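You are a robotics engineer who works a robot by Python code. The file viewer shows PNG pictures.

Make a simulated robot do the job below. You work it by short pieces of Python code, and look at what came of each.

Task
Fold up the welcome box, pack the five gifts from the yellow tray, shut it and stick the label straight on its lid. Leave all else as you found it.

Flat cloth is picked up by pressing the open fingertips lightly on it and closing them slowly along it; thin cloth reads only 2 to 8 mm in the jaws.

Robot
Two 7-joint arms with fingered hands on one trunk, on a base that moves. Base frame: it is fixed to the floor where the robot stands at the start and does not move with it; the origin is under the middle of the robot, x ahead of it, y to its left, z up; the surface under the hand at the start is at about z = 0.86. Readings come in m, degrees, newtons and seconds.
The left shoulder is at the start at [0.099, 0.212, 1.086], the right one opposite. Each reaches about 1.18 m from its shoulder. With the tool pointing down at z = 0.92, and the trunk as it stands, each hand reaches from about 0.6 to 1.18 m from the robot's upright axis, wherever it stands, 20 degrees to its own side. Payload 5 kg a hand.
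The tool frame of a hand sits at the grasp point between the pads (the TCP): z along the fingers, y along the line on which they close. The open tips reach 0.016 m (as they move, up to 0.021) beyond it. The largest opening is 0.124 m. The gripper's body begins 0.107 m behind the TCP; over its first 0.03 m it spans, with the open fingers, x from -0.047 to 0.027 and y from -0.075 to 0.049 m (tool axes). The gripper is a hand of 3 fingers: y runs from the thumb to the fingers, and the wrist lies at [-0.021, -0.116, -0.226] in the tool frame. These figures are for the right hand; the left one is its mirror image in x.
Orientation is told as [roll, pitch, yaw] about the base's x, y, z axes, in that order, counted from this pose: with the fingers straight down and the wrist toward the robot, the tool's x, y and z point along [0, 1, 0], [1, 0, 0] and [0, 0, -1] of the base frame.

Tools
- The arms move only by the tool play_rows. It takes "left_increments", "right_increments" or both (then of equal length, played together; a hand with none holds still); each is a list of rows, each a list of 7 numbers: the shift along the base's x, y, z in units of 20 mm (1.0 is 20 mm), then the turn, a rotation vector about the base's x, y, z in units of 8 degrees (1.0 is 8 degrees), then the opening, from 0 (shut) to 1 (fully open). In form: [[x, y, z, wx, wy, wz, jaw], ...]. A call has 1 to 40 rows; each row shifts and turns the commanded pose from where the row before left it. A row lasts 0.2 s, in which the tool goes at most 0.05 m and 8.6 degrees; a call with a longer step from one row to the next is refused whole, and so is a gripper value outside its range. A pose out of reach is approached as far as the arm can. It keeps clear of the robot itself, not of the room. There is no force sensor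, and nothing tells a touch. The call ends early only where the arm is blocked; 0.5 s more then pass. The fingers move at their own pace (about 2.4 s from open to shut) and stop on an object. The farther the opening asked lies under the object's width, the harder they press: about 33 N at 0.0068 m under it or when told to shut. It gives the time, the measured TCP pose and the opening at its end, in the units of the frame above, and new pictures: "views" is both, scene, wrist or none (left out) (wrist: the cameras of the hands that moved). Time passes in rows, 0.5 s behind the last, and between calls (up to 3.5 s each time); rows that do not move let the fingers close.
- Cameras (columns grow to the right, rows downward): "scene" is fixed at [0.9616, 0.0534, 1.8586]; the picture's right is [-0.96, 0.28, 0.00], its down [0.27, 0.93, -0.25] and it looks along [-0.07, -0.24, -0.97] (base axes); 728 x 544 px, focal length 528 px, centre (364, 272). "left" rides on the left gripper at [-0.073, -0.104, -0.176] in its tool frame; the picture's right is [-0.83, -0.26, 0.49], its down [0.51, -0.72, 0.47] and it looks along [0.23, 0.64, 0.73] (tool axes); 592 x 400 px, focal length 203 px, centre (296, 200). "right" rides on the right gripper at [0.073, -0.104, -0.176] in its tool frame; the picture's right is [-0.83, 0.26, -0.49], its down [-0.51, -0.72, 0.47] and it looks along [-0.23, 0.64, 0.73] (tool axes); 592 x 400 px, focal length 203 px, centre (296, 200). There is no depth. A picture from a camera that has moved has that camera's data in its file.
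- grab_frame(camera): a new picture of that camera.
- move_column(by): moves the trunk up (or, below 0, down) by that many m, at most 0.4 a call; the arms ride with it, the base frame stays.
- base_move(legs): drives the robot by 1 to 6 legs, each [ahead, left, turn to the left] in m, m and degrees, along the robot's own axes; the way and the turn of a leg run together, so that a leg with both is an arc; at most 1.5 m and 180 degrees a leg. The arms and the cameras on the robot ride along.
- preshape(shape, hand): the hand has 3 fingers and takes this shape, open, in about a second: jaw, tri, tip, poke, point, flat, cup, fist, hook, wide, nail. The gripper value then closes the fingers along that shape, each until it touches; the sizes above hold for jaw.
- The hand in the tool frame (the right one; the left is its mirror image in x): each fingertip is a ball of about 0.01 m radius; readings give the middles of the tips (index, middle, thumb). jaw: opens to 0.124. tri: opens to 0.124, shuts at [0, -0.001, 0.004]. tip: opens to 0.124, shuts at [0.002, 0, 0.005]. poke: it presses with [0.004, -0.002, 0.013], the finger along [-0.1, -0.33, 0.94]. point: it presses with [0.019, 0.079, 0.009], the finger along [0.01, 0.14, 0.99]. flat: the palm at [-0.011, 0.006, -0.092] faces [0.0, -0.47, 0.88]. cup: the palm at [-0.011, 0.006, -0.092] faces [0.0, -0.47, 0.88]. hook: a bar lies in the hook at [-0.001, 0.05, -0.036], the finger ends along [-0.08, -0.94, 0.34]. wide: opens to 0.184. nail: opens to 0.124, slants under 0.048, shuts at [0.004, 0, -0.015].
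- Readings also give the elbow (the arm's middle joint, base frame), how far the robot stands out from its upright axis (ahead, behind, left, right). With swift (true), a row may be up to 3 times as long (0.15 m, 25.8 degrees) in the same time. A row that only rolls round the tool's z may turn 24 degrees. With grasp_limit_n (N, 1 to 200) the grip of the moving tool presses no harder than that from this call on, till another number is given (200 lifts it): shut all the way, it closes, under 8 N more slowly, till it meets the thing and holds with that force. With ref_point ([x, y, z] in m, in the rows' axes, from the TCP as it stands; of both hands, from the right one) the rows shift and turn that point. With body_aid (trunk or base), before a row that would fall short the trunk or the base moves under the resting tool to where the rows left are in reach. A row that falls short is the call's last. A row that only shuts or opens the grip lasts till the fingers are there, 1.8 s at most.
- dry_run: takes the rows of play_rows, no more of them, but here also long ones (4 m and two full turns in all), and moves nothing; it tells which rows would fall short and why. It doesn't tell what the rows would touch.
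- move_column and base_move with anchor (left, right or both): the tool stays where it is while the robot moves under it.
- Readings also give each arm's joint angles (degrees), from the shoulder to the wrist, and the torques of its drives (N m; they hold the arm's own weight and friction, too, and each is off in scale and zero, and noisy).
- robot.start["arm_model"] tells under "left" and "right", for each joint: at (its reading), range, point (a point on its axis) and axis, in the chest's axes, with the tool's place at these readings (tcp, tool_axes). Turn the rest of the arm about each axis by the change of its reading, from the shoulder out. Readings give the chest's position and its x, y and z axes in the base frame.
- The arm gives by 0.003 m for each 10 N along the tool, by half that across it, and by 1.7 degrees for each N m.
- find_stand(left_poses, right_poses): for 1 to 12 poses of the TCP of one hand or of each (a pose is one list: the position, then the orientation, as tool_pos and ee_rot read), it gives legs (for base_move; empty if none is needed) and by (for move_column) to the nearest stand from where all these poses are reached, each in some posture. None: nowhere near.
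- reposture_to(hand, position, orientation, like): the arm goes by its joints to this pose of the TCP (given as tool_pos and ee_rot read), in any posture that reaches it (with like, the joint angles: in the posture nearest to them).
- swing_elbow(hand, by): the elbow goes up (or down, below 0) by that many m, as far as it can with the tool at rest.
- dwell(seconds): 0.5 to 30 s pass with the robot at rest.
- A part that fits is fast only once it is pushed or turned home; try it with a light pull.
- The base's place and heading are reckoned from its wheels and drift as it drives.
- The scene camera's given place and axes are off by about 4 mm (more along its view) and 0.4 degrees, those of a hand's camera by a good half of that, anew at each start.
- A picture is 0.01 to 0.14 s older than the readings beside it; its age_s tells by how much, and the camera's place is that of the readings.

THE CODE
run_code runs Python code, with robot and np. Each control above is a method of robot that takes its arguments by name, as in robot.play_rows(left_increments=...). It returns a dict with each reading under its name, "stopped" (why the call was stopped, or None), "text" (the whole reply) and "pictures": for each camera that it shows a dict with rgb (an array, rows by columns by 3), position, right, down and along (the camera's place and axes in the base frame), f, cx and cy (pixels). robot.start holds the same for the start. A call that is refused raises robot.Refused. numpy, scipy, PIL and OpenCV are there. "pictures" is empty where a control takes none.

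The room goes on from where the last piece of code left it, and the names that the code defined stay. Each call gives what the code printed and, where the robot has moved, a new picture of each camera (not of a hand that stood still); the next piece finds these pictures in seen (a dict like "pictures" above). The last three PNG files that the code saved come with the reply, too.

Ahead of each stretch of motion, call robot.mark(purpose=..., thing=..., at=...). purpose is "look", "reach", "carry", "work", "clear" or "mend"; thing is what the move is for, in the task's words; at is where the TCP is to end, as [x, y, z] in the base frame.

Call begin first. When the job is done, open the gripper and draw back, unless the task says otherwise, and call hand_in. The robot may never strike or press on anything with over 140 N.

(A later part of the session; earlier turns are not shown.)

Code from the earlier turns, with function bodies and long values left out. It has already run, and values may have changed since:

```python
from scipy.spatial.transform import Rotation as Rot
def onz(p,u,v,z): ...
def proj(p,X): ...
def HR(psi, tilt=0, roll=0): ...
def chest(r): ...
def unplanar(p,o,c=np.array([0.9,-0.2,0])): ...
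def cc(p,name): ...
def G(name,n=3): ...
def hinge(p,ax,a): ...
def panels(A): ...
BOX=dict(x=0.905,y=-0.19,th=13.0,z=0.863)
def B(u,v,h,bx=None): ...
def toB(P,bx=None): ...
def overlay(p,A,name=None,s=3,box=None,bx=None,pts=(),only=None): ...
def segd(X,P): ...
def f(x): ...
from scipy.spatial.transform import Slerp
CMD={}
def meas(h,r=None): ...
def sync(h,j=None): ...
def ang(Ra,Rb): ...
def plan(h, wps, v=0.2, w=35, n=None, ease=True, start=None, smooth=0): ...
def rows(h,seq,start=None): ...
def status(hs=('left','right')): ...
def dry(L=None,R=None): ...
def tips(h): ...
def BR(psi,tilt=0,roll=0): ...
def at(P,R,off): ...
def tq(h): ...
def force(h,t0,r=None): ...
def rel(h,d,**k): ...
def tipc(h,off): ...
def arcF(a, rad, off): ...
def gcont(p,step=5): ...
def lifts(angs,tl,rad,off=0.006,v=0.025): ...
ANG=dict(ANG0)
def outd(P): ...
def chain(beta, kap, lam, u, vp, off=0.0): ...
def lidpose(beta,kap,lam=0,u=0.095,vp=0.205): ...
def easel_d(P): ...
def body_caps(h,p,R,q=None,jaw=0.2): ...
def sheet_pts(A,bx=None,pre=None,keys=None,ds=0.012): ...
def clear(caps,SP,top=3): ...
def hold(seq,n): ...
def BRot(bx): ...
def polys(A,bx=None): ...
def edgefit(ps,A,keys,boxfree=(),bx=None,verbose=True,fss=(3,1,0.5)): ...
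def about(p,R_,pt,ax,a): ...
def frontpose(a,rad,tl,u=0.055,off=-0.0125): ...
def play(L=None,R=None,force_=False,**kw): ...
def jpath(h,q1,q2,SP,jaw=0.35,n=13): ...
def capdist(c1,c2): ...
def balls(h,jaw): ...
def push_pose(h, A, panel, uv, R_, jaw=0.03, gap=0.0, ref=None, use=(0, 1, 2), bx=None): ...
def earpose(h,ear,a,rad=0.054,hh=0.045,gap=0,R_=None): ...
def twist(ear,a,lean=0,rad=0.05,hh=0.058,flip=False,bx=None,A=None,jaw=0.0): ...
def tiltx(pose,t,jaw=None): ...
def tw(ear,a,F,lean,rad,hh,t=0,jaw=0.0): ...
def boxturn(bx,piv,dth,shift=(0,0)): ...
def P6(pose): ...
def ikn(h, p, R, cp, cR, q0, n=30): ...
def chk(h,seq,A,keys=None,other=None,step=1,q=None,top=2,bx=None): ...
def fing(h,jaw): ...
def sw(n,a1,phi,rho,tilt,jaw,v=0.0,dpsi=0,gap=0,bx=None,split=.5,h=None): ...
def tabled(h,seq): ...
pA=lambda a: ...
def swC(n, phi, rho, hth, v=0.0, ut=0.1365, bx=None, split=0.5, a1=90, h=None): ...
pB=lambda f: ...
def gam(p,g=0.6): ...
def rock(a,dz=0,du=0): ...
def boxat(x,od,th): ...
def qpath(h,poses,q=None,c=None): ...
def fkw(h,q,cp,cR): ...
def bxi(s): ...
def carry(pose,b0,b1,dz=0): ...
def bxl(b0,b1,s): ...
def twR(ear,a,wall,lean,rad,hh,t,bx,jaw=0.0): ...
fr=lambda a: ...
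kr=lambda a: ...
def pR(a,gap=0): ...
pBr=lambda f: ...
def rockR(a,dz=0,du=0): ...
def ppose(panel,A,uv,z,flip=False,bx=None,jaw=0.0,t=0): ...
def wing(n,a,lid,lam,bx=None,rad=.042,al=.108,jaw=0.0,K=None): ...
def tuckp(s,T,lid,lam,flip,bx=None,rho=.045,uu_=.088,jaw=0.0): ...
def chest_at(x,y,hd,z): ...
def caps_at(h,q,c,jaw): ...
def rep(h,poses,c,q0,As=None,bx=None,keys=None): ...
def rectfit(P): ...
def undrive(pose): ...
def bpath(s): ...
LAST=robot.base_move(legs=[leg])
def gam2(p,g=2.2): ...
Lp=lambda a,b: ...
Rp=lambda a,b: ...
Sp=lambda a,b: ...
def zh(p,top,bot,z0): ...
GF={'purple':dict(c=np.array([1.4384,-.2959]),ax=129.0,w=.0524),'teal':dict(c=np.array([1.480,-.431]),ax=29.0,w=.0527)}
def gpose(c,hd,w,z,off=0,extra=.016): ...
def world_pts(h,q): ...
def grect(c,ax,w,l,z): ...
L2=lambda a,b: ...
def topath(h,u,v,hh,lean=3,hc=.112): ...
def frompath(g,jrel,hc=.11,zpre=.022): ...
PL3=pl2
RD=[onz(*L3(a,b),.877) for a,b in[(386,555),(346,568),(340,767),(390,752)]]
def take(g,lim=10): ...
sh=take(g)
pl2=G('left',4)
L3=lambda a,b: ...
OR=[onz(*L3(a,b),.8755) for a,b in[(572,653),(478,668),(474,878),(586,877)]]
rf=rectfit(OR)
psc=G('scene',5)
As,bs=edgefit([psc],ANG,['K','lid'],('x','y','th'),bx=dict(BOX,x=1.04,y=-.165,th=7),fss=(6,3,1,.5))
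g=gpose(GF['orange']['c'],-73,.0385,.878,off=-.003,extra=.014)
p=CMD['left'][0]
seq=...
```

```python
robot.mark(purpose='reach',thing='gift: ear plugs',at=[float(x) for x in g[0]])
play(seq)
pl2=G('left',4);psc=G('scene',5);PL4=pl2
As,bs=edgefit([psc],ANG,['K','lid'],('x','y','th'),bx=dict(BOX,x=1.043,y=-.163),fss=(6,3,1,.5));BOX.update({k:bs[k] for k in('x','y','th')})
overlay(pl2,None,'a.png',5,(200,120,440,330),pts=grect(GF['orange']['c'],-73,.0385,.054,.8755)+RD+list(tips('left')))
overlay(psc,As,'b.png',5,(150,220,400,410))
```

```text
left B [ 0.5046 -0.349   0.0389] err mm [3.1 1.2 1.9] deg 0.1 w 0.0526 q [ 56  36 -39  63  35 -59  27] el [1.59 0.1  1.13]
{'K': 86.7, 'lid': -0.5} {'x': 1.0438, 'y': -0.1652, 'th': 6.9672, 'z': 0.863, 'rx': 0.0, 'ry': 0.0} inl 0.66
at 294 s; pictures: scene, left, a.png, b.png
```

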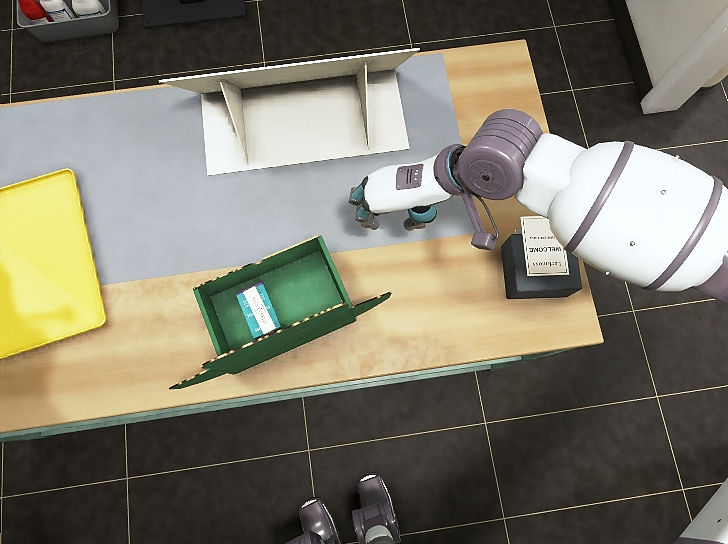

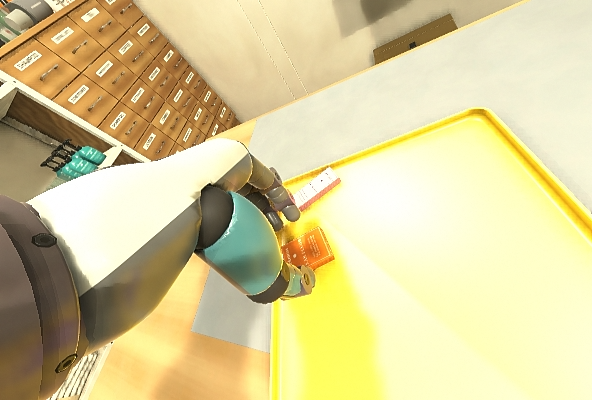

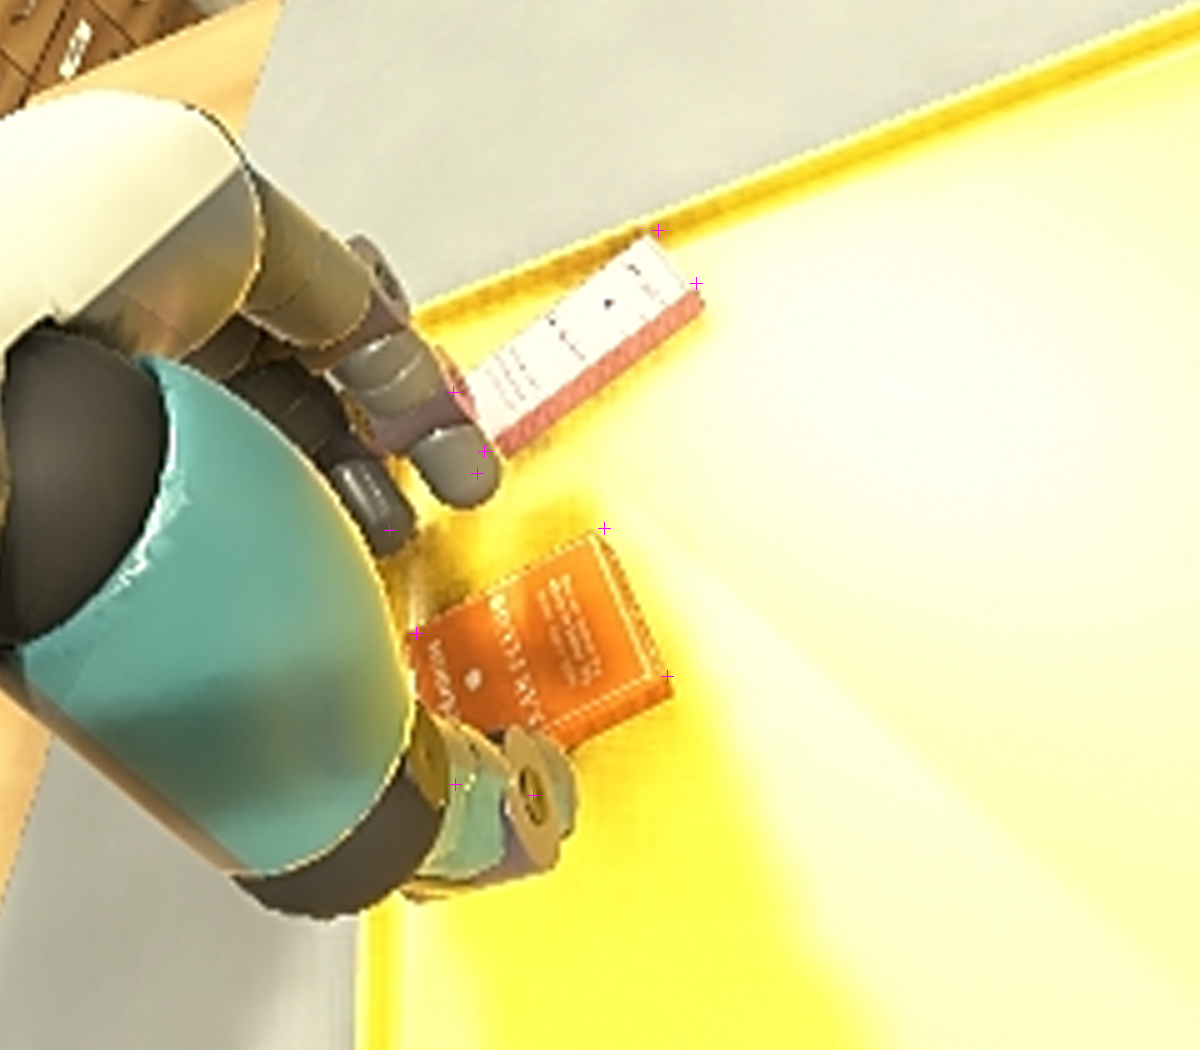

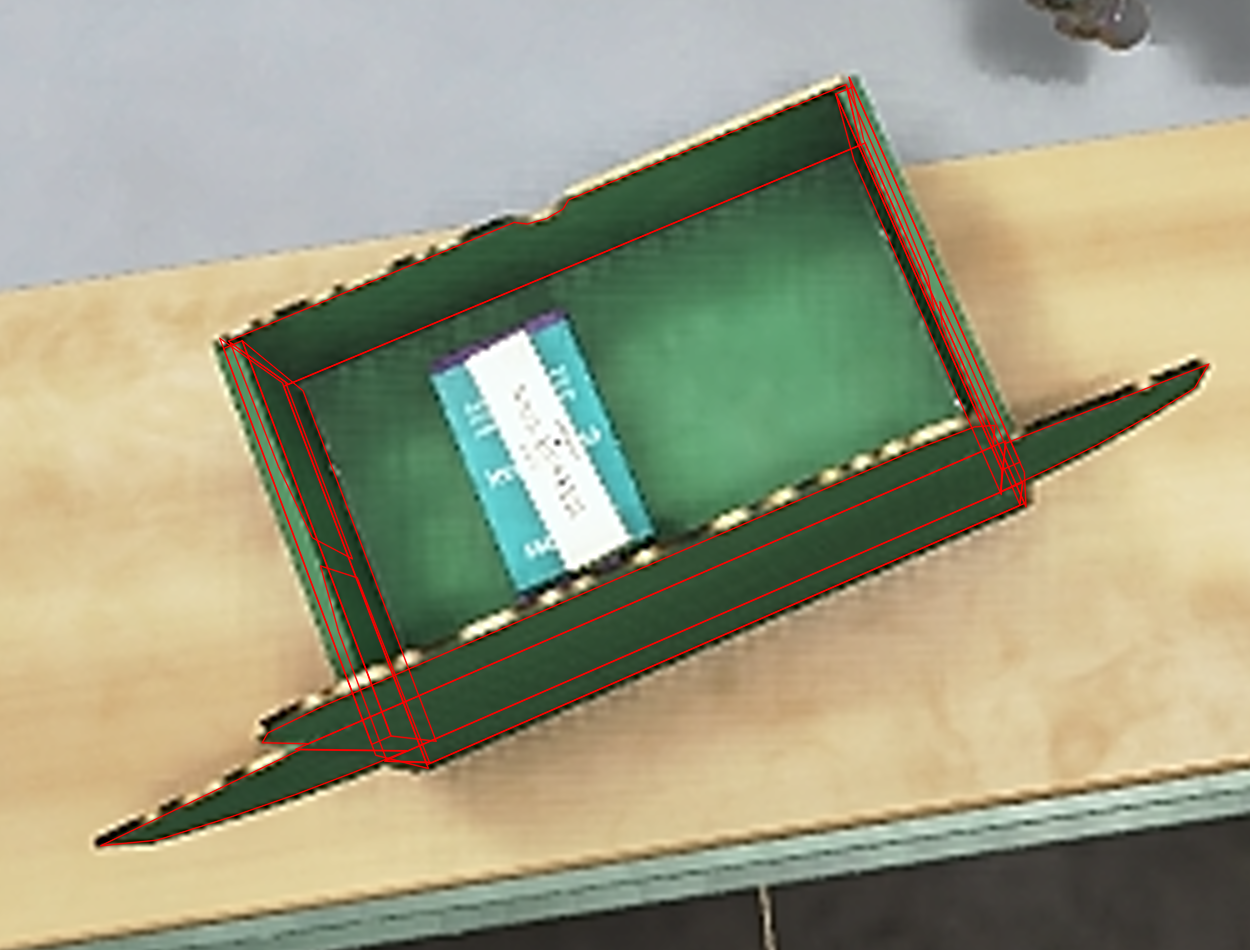

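```python
ANG.update(K=86.7,lid=-.5)
for u,ln in[(-.04,3),(-.04,6),(-.036,6)]:
    P=(B(u,-.012,.018),HR(BOX['th']+180,0,-ln),.42);q=qpath('left',[P],q=[50,30,-58,100,72,-67,-31])[0][0];cs,W=caps_at('left',np.array(q,float),chest(LAST),.42)
    print(u,ln,q,clear(cs,sheet_pts(ANG,keys=['lid','T','WL','F','K','L3','R3','L2','R2']),4))
print([toB(onz(psc,150+a/5,220+b/5,.886)) for a,b in[(565,315),(655,535),(432,375)]])
sh=take(g)
robot.mark(purpose='carry',thing='gift: ear plugs',at=[float(x) for x in B(-.041,-.012,.018)])
play(plan('left',[(sh[0]+[0,0,.04],None)],v=.08))
pl2=G('left',3);overlay(pl2,None,'a.png',5,(200,120,440,330),pts=RD)
```

```text
-0.04 3 [52, 21, -62, 94, 69, -68, -30] [(0.001, 'fore', 'WL'), (0.008, 'cam', 'lid'), (0.01, 'idx1', 'R3'), (0.01, 'mid1', 'R3')]
-0.04 6 [53, 20, -61, 92, 72, -69, -31] [(0.005, 'idx1', 'R3'), (0.005, 'mid1', 'R3'), (0.01, 'idx1', 'R2'), (0.011, 'fore', 'WL')]
-0.036 6 [53, 20, -61, 92, 72, -69, -31] [(0.005, 'idx1', 'R3'), (0.005, 'mid1', 'R3'), (0.01, 'idx1', 'R2'), (0.011, 'fore', 'WL')]
[array([ 0.0105, -0.0546,  0.023 ]), array([0.0103, 0.0372, 0.023 ]), array([ 0.0648, -0.0531,  0.023 ])]
left B [ 0.4982 -0.3504  0.0177] err mm [1.3 0.9 1.7] deg 0.2 w 0.0366 q [ 55  35 -40  61  35 -57  27] el [1.58 0.11 1.12]
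left B [ 0.4983 -0.351   0.057 ] err mm [1.5 0.3 1. ] deg 0.1 w 0.0353 q [ 57  37 -40  65  36 -61  28] el [1.59 0.1  1.13]
at 298 s; pictures: scene, left, a.png
```

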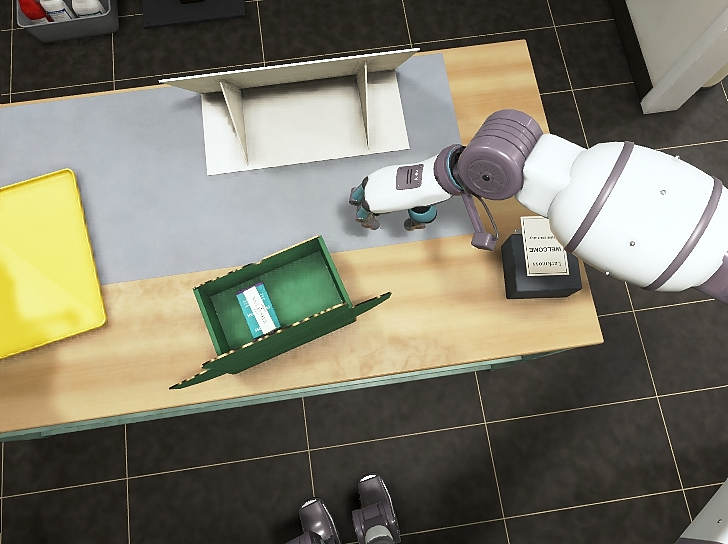

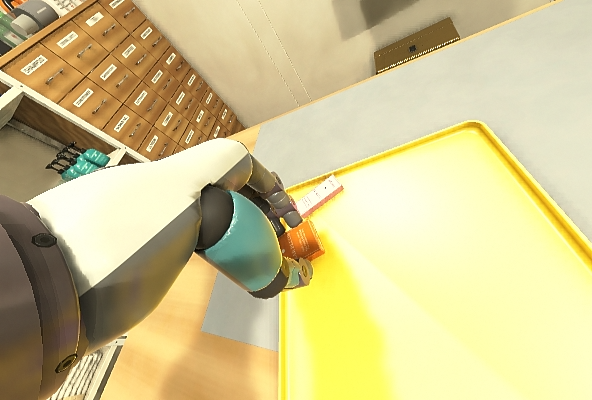

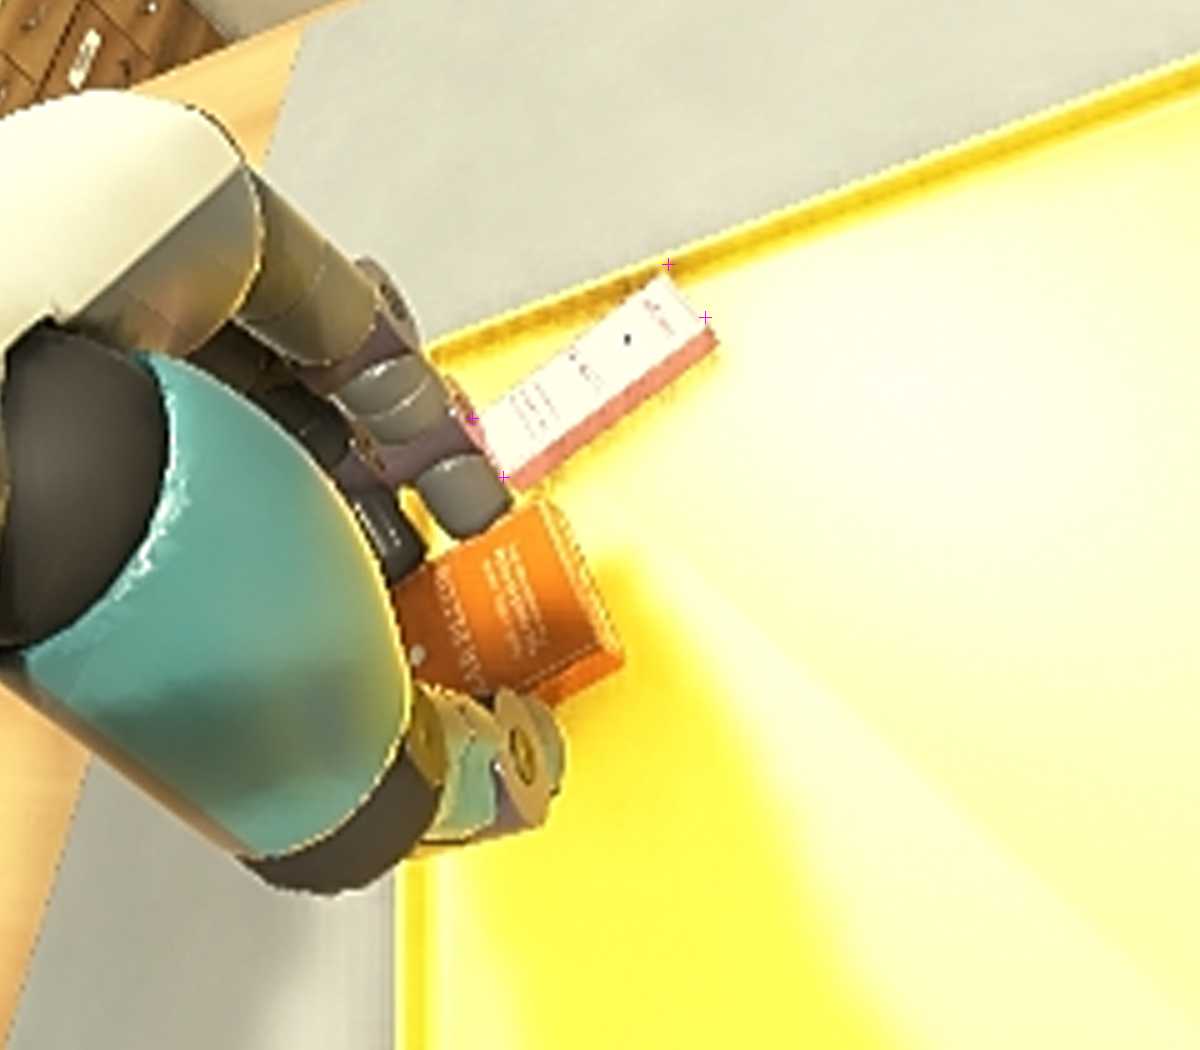

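```python
def topath(h,u,v,hh,lean=3,hc=.112):
    R1=HR(BOX['th']+180,0,-lean);sl=Slerp([0,1],Rot.from_matrix([CMD[h][1],R1]));p=CMD[h][0];e=B(u,v,hc)
    a=p+(e-p)*.25;a[2]=e[2]-.012
    m=B(.15,-.05,hc+.004)
    return [(a,sl(.35).as_matrix()),(m,sl(.9).as_matrix()),(e,R1),(B(u,v,.06),R1),(B(u,v,hh),R1,None,.09)]
def minclear(h,seq,A,keys):
    cp,cR=chest(LAST);q=np.array(LAST[h+'_joint angles'],float);SP=sheet_pts(A,keys=keys);o=[]
    for i,(p,R_,j) in enumerate(seq):
        q,e=ikn(h,p,R_,cp,cR,q);o+=[x+(i,) for x in clear(body_caps(h,p,R_,q,max(j,LAST[h+'_width']/.124) if j==0 else j),SP,1)]
    return sorted(o)[:3]
KB=['lid','T','WL','F','K','L3','L2','L1','R3','R2']
seq=plan('left',topath('left',-.040,-.018,.018,7),v=.22,w=38,smooth=1)
mc=minclear('left',seq,ANG,KB);print(mc);assert mc[0][0]>0
play(seq)
pl2=G('left',2);psc=G('scene',3);overlay(pl2,None,'a.png',3,(150,100,450,350));overlay(psc,ANG,'b.png',4,(120,220,400,420))
```

```text
[(0.01, 'fore', 'WL', 21), (0.011, 'fore', 'WL', 20), (0.014, 'idx1', 'R3', 19)]
left B [-0.0389 -0.017   0.018 ] err mm [1.  1.2 0. ] deg 0.1 w 0.0353 q [ 51  19 -58  90  71 -72 -32] el [1.45 0.08 1.05]
at 302 s; pictures: scene, left, a.png, b.png
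```

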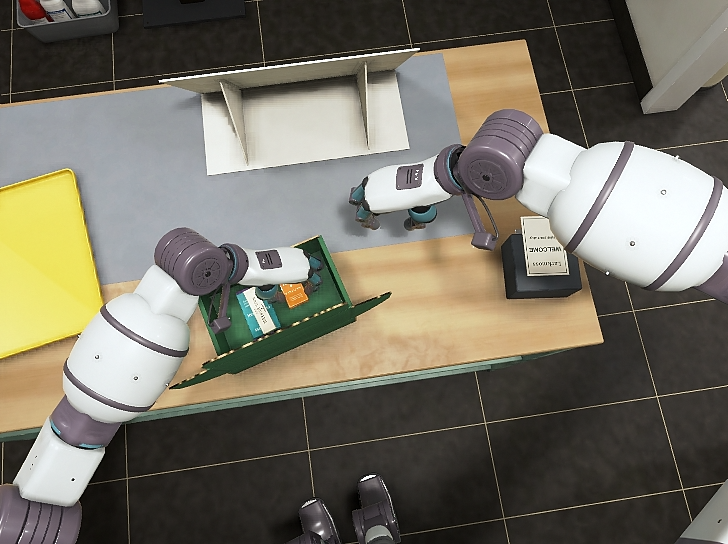

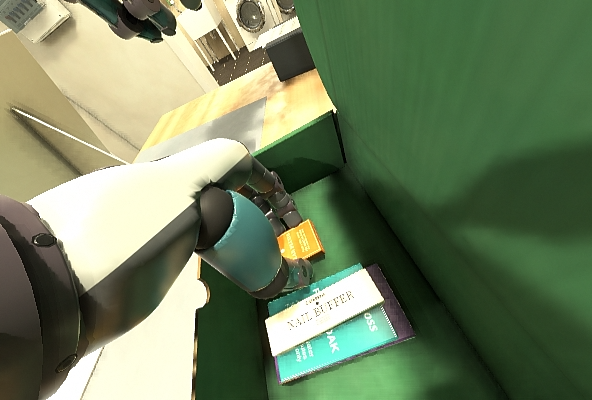

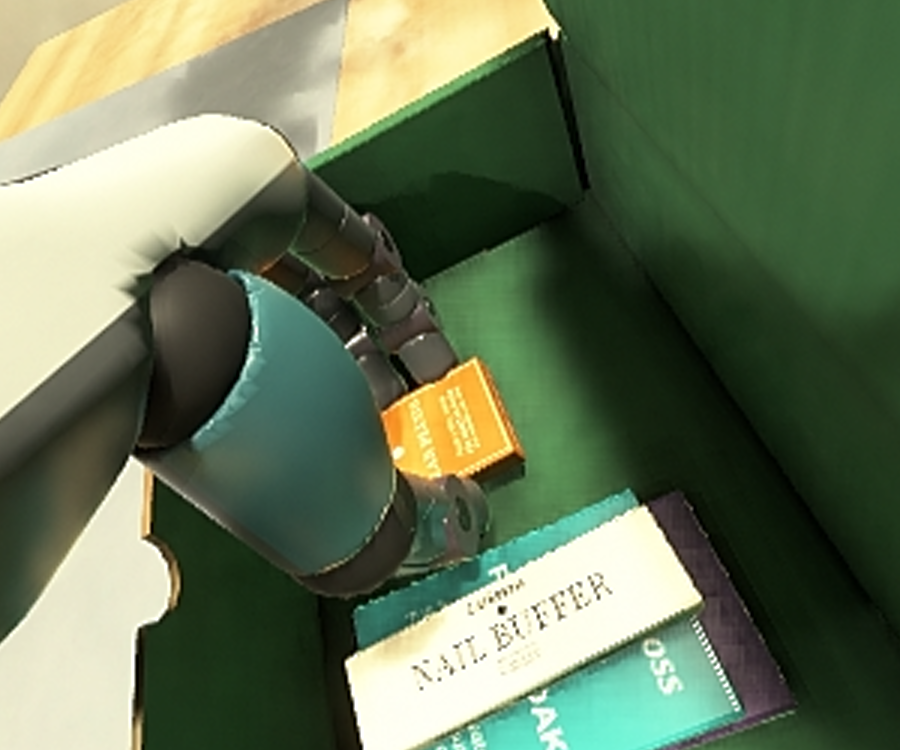

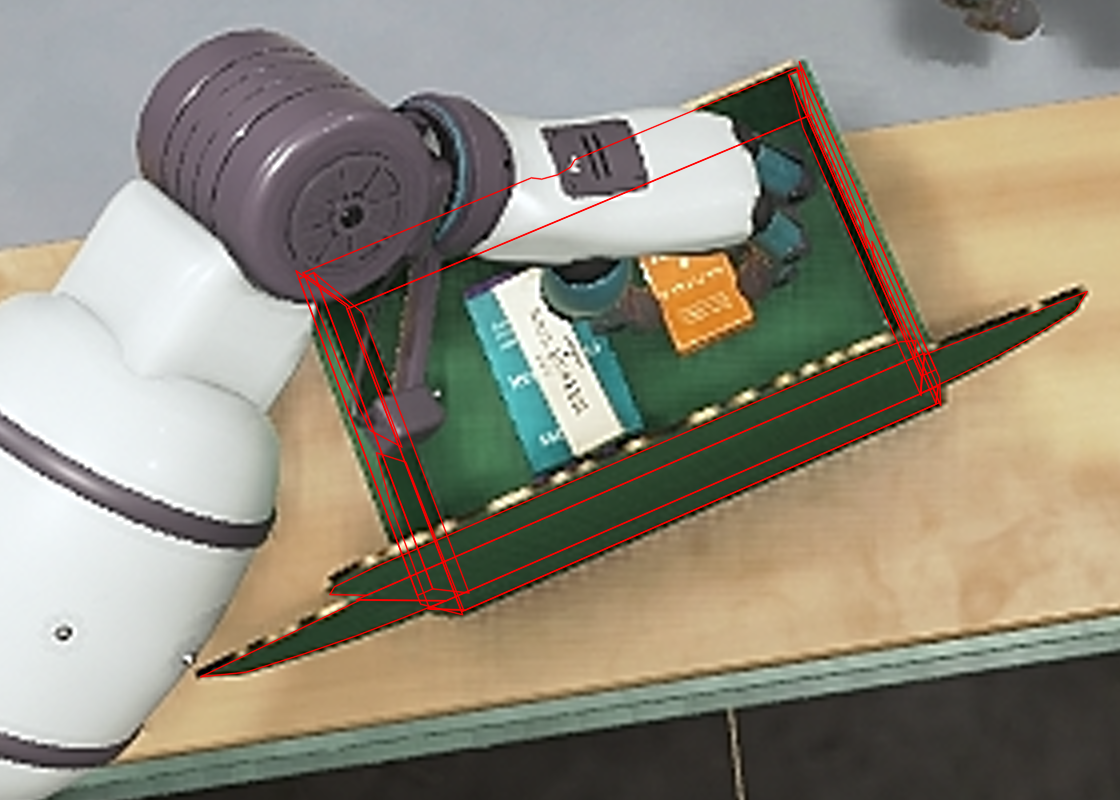

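```python
import inspect
print(BOX,ANG)
print(GF)
print(KB)
status()
```

```text
{'x': 1.043811786723199, 'y': -0.16515539274181673, 'th': 6.9671749410744175, 'z': 0.863} {'F': 90, 'K': 86.7, 'FL': 90, 'FR': 90, 'KL': 90, 'KR': 90, 'L1': 90, 'L2': 90, 'L3': 90, 'R1': 90, 'R2': 90, 'R3': 90, 'lid': -0.5, 'WL': 0, 'WR': 0, 'T': 0}
{'purple': {'c': array([ 1.4365, -0.2985]), 'ax': 129.0, 'w': 0.0524}, 'teal': {'c': array([ 1.479 , -0.4325]), 'ax': 29.0, 'w': 0.0527}, 'white': {'c': array([ 1.5638, -0.3035]), 'ax': np.float64(-124.7), 'w': np.float64(0.0235)}, 'orange': {'c': array([ 1.5824, -0.4525]), 'ax': -73, 'w': 0.0385}}
['lid', 'T', 'WL', 'F', 'K', 'L3', 'L2', 'L1', 'R3', 'R2']
left B [-0.0389 -0.017   0.018 ] err mm [1.  1.2 0. ] deg 0.1 w 0.0353 q [ 51  19 -58  90  71 -72 -32] el [1.45 0.08 1.05]
right B [-0.2336 -0.0146  0.1974] err mm [0.  0.2 0.7] deg 0.1 w 0.0386 q [ 84  76 -85 112 100 -49 -29] el [0.44 0.18 1.34]
at 302 s; pictures: none, as the robot has not moved
```

```python
from PIL import Image
ps=G('scene');pl=G('left')
def crop(p,box,s,name):
    im=Image.fromarray(p['rgb'][box[1]:box[3],box[0]:box[2]].astype(np.uint8));im=im.resize((im.width*s,im.height*s),Image.LANCZOS);im.save(name)
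Image.fromarray(ps['rgb'].astype(np.uint8)).resize((1456,1088),Image.LANCZOS).save('a.png')
Image.fromarray(pl['rgb'].astype(np.uint8)).resize((1184,800),Image.LANCZOS).save('b.png')
c=np.mean(RD,0);print(c,proj(ps,c))
u,v=proj(ps,c)[:2];crop(ps,(max(0,int(u)-60),int(v)-50,int(u)+60,int(v)+50),8,'c.png')
```

```text
[ 1.5666 -0.534   0.877 ] [-24.3481 207.0751]
at 302 s; pictures: a.png, b.png, c.png
```

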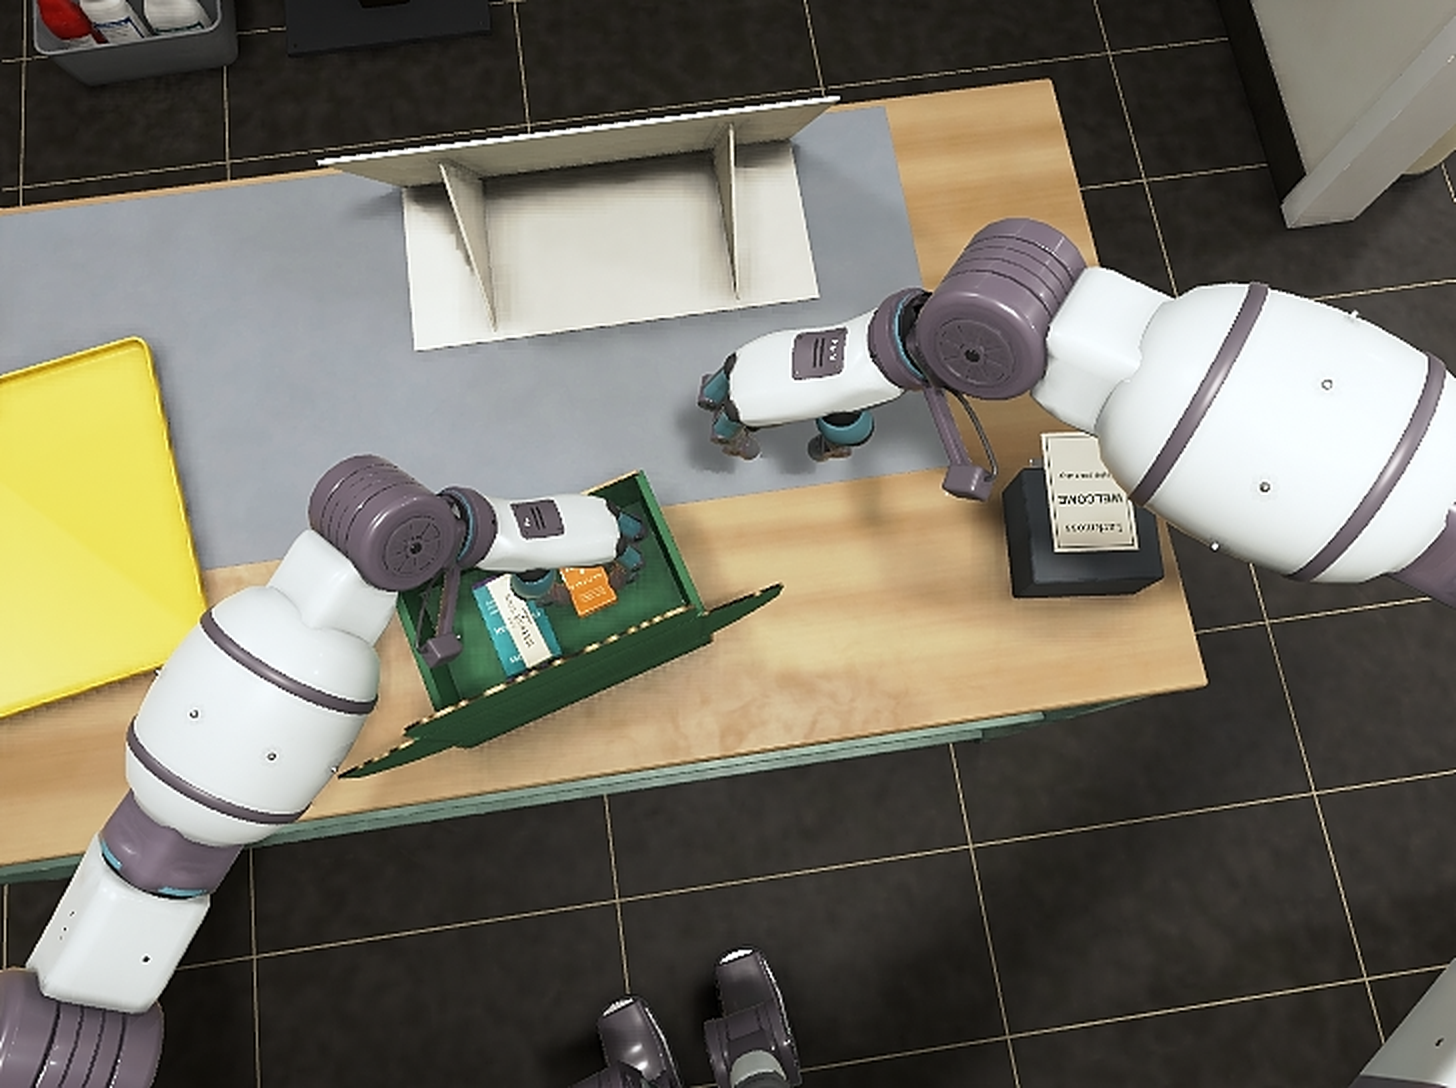

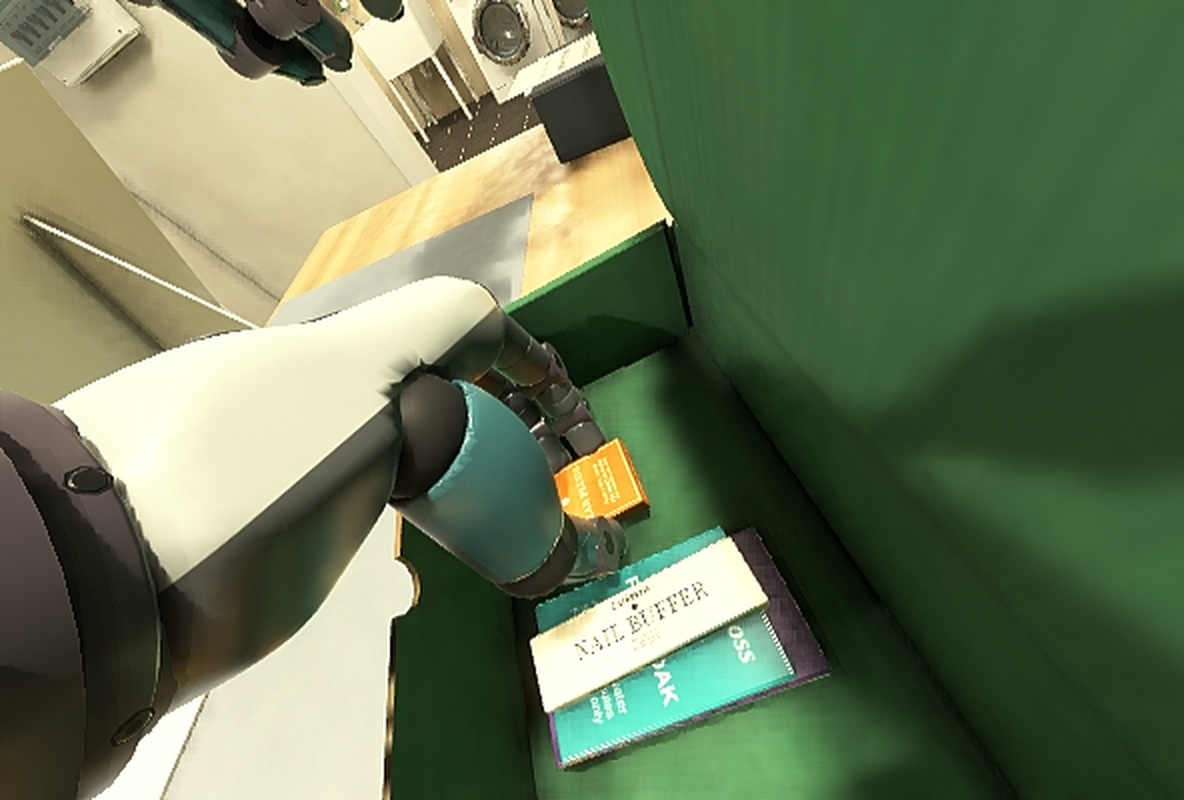

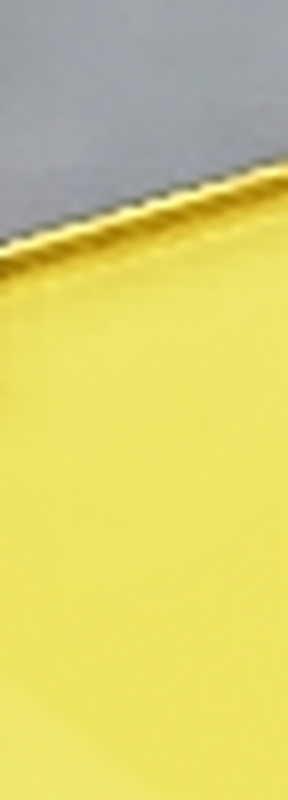

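```python
cR_=np.mean(RD,0)[:2]
hd=-64
g=gpose(cR_-0.002*HR(hd)[:2,1],hd,0.0234,0.878,off=0.018,extra=0.012)
seq=frompath(g,0.375)
print(len(seq),g[0],minclear('left',seq,ANG,KB),dry(seq).split('\n')[0])
assert np.linalg.norm(seq[-1][0]-[1.582,-0.524,0.90])<0.01
assert minclear('left',seq,ANG,KB)[0][0]>0.002
robot.mark(purpose='reach',thing='last gift (red pack) on the yellow tray',at=g[0].tolist())
r=play(seq)
pl=G('left')
im=Image.fromarray(pl['rgb'].astype(np.uint8)).resize((592*3,400*3),Image.LANCZOS)
from PIL import ImageDraw
d=ImageDraw.Draw(im)
for X in RD:
    u,v=proj(pl,X)[:2];d.ellipse([u*3+1-3,v*3+1-3,u*3+1+3,v*3+1+3],outline=(0,0,255))
im.save('a.png')
```

```text
22 [ 1.582  -0.5243  0.878 ] [(0.008, 'idx1', 'R3', 0), (0.008, 'mid1', 'R3', 1), (0.015, 'mid1', 'R2', 2)] every row is in reach
left B [ 0.4936 -0.4217  0.0379] err mm [2.9 0.4 0.9] deg 0.1 w 0.0345 q [ 66  26 -40  42  29 -55  31] el [1.52 0.03 1.16]
at 308 s; pictures: scene, left, a.png
```

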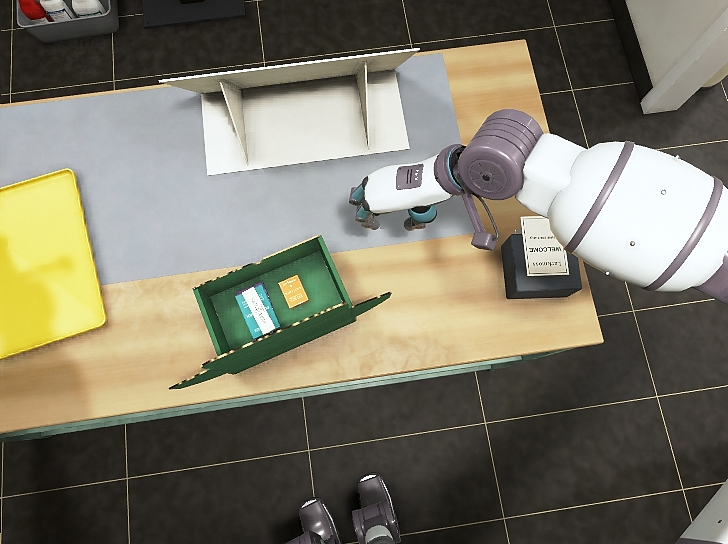

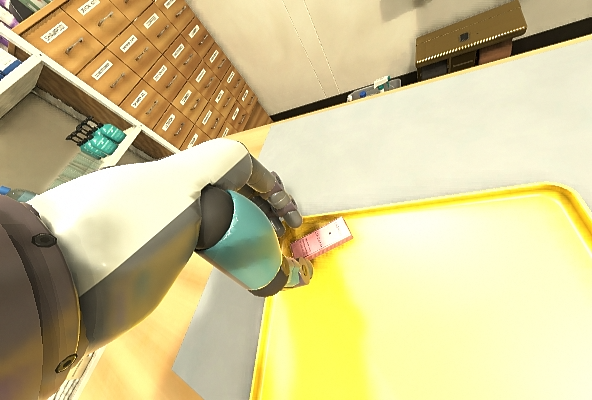

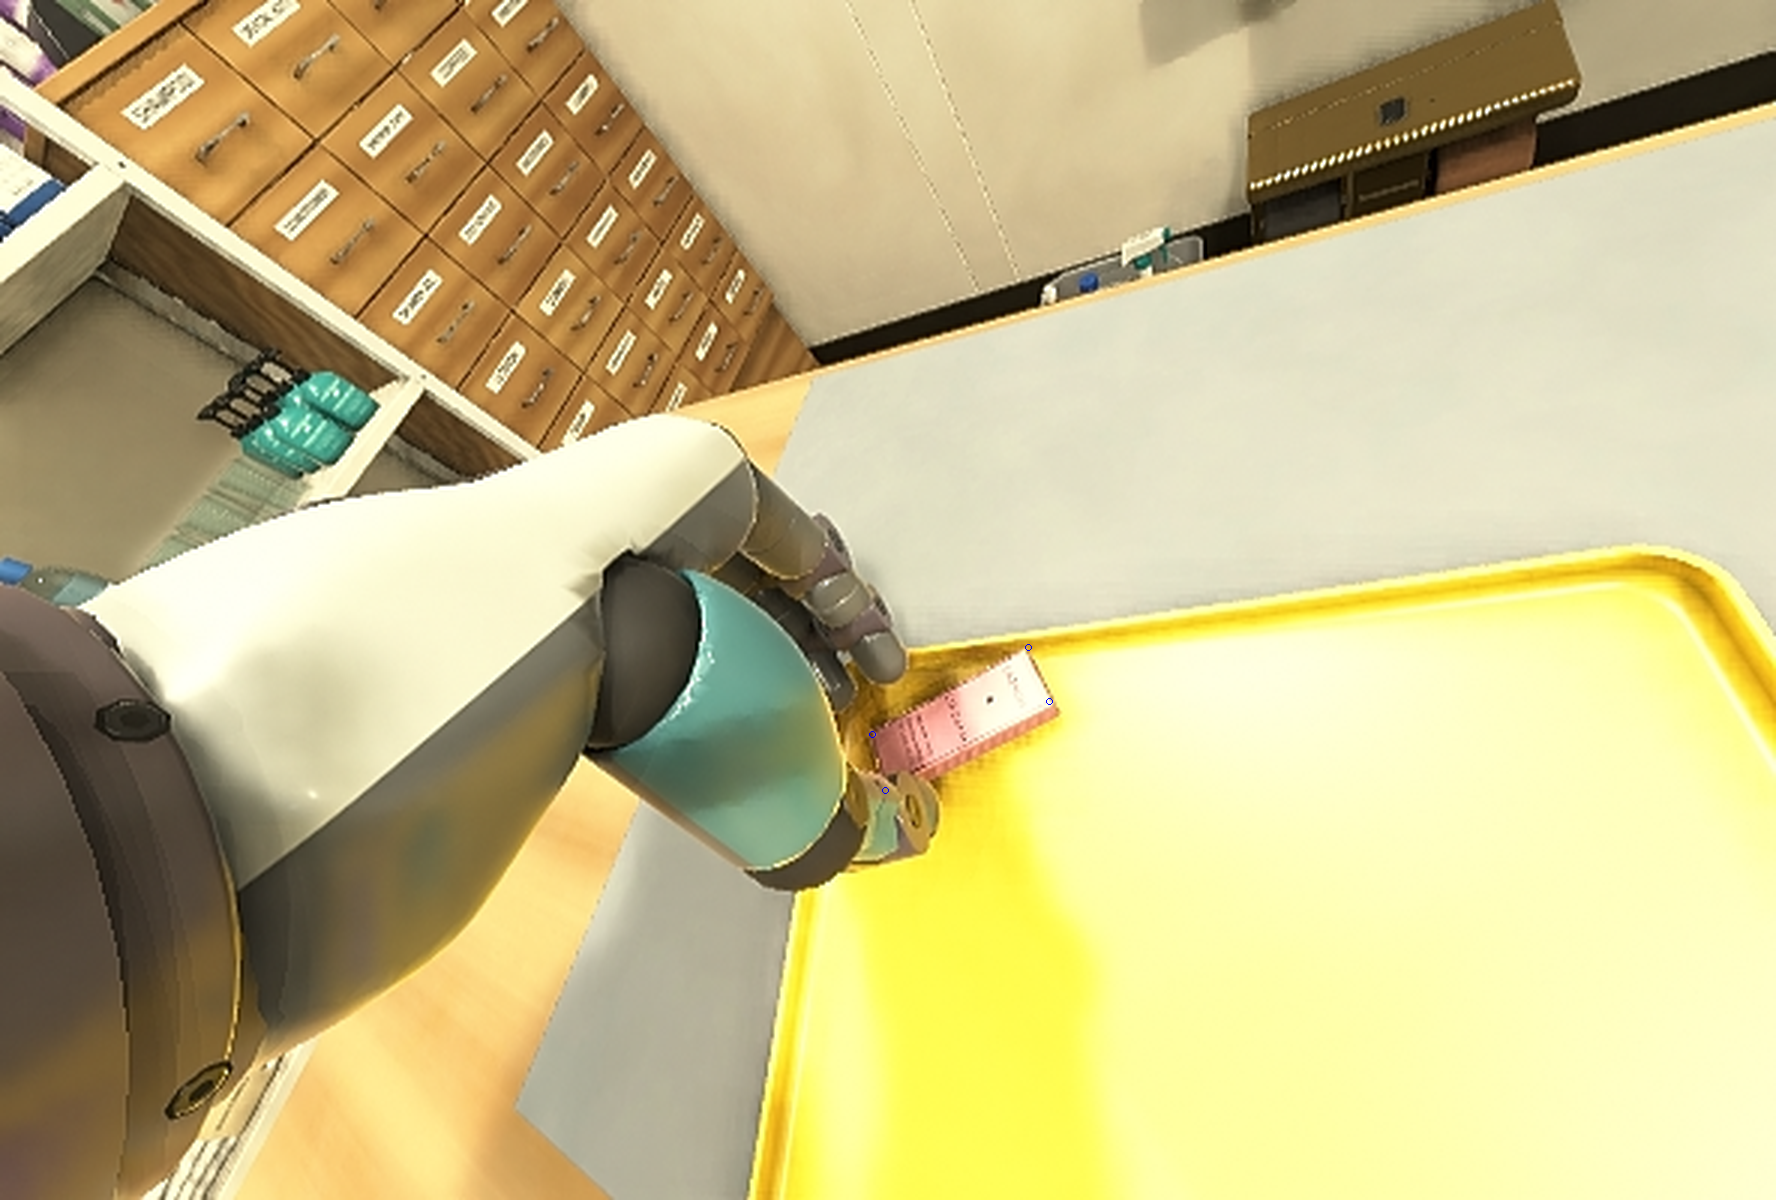

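```python
crop(pl,(270,195,370,275),12,'a.png')
for (u,v) in [(912,652),(1030,636),(1300,597)]:
    print(onz(pl,(u-1)/3,(v-1)/3,0.875))
for (u,v) in [(1026,650),(1055,704),(874,736),(893,783)]:
    print('pack',onz(pl,(u-1)/3,(v-1)/3,0.877))
print(tips('left'),meas('left')[0])
```

```text
[ 1.59   -0.5648  0.875 ]
[ 1.5395 -0.5658  0.875 ]
[ 1.4534 -0.5683  0.875 ]
pack [ 1.5402 -0.5592  0.877 ]
pack [ 1.5295 -0.5375  0.877 ]
pack [ 1.6017 -0.5287  0.877 ]
pack [ 1.5904 -0.5103  0.877 ]
[[ 1.5892 -0.5513  0.896 ]
 [ 1.6121 -0.5417  0.8963]
 [ 1.5725 -0.4978  0.8973]] [ 1.5849 -0.5239  0.9009]
at 308 s; pictures: a.png
```

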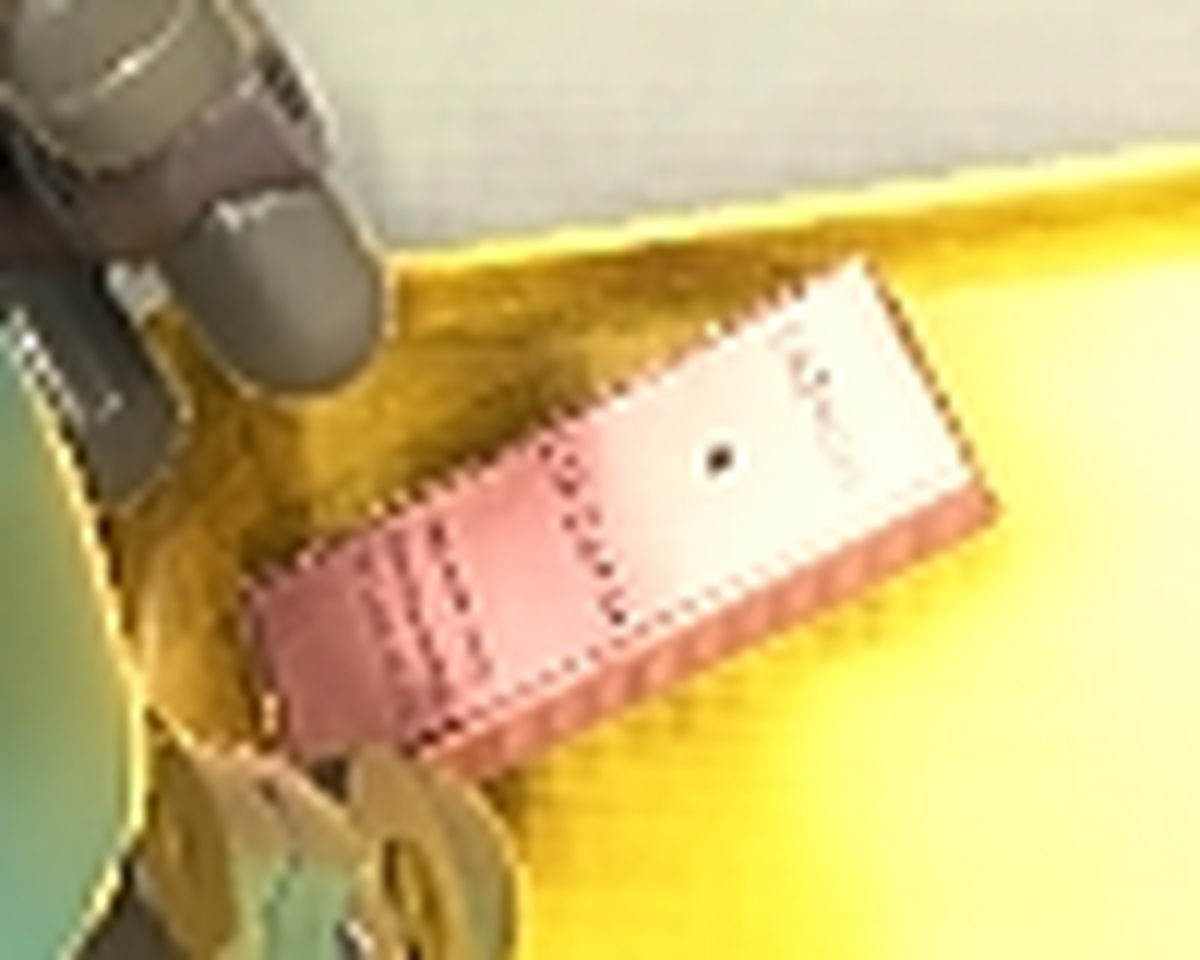

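```python
g=(np.array([1.5778,-0.5245,0.878]),HR(-64),g[2])
sh=take(g)
print('w',LAST['left_width'],meas('left')[0])
assert 0.016<LAST['left_width']<0.028
# gift centre is 0.015 along -x tool from TCP
R1=HR(BOX['th']+180,0,-7);print(toB(B(0,0,0)+R1[:,0]))
# orange position from the scene camera
ps=G('scene');crop(ps,(230,255,330,335),10,'a.png')
pl=G('left');crop(pl,(250,185,370,295),8,'b.png')
```

```text
left B [ 0.4882 -0.4211  0.0177] err mm [1.7 0.6 1.7] deg 0.3 w 0.0217 q [ 66  25 -42  39  30 -53  31] el [1.51 0.03 1.16]
w 0.0217 [ 1.5795 -0.5239  0.8807]
[-0.     -0.9925 -0.1219]
at 310 s; pictures: scene, left, a.png, b.png
```

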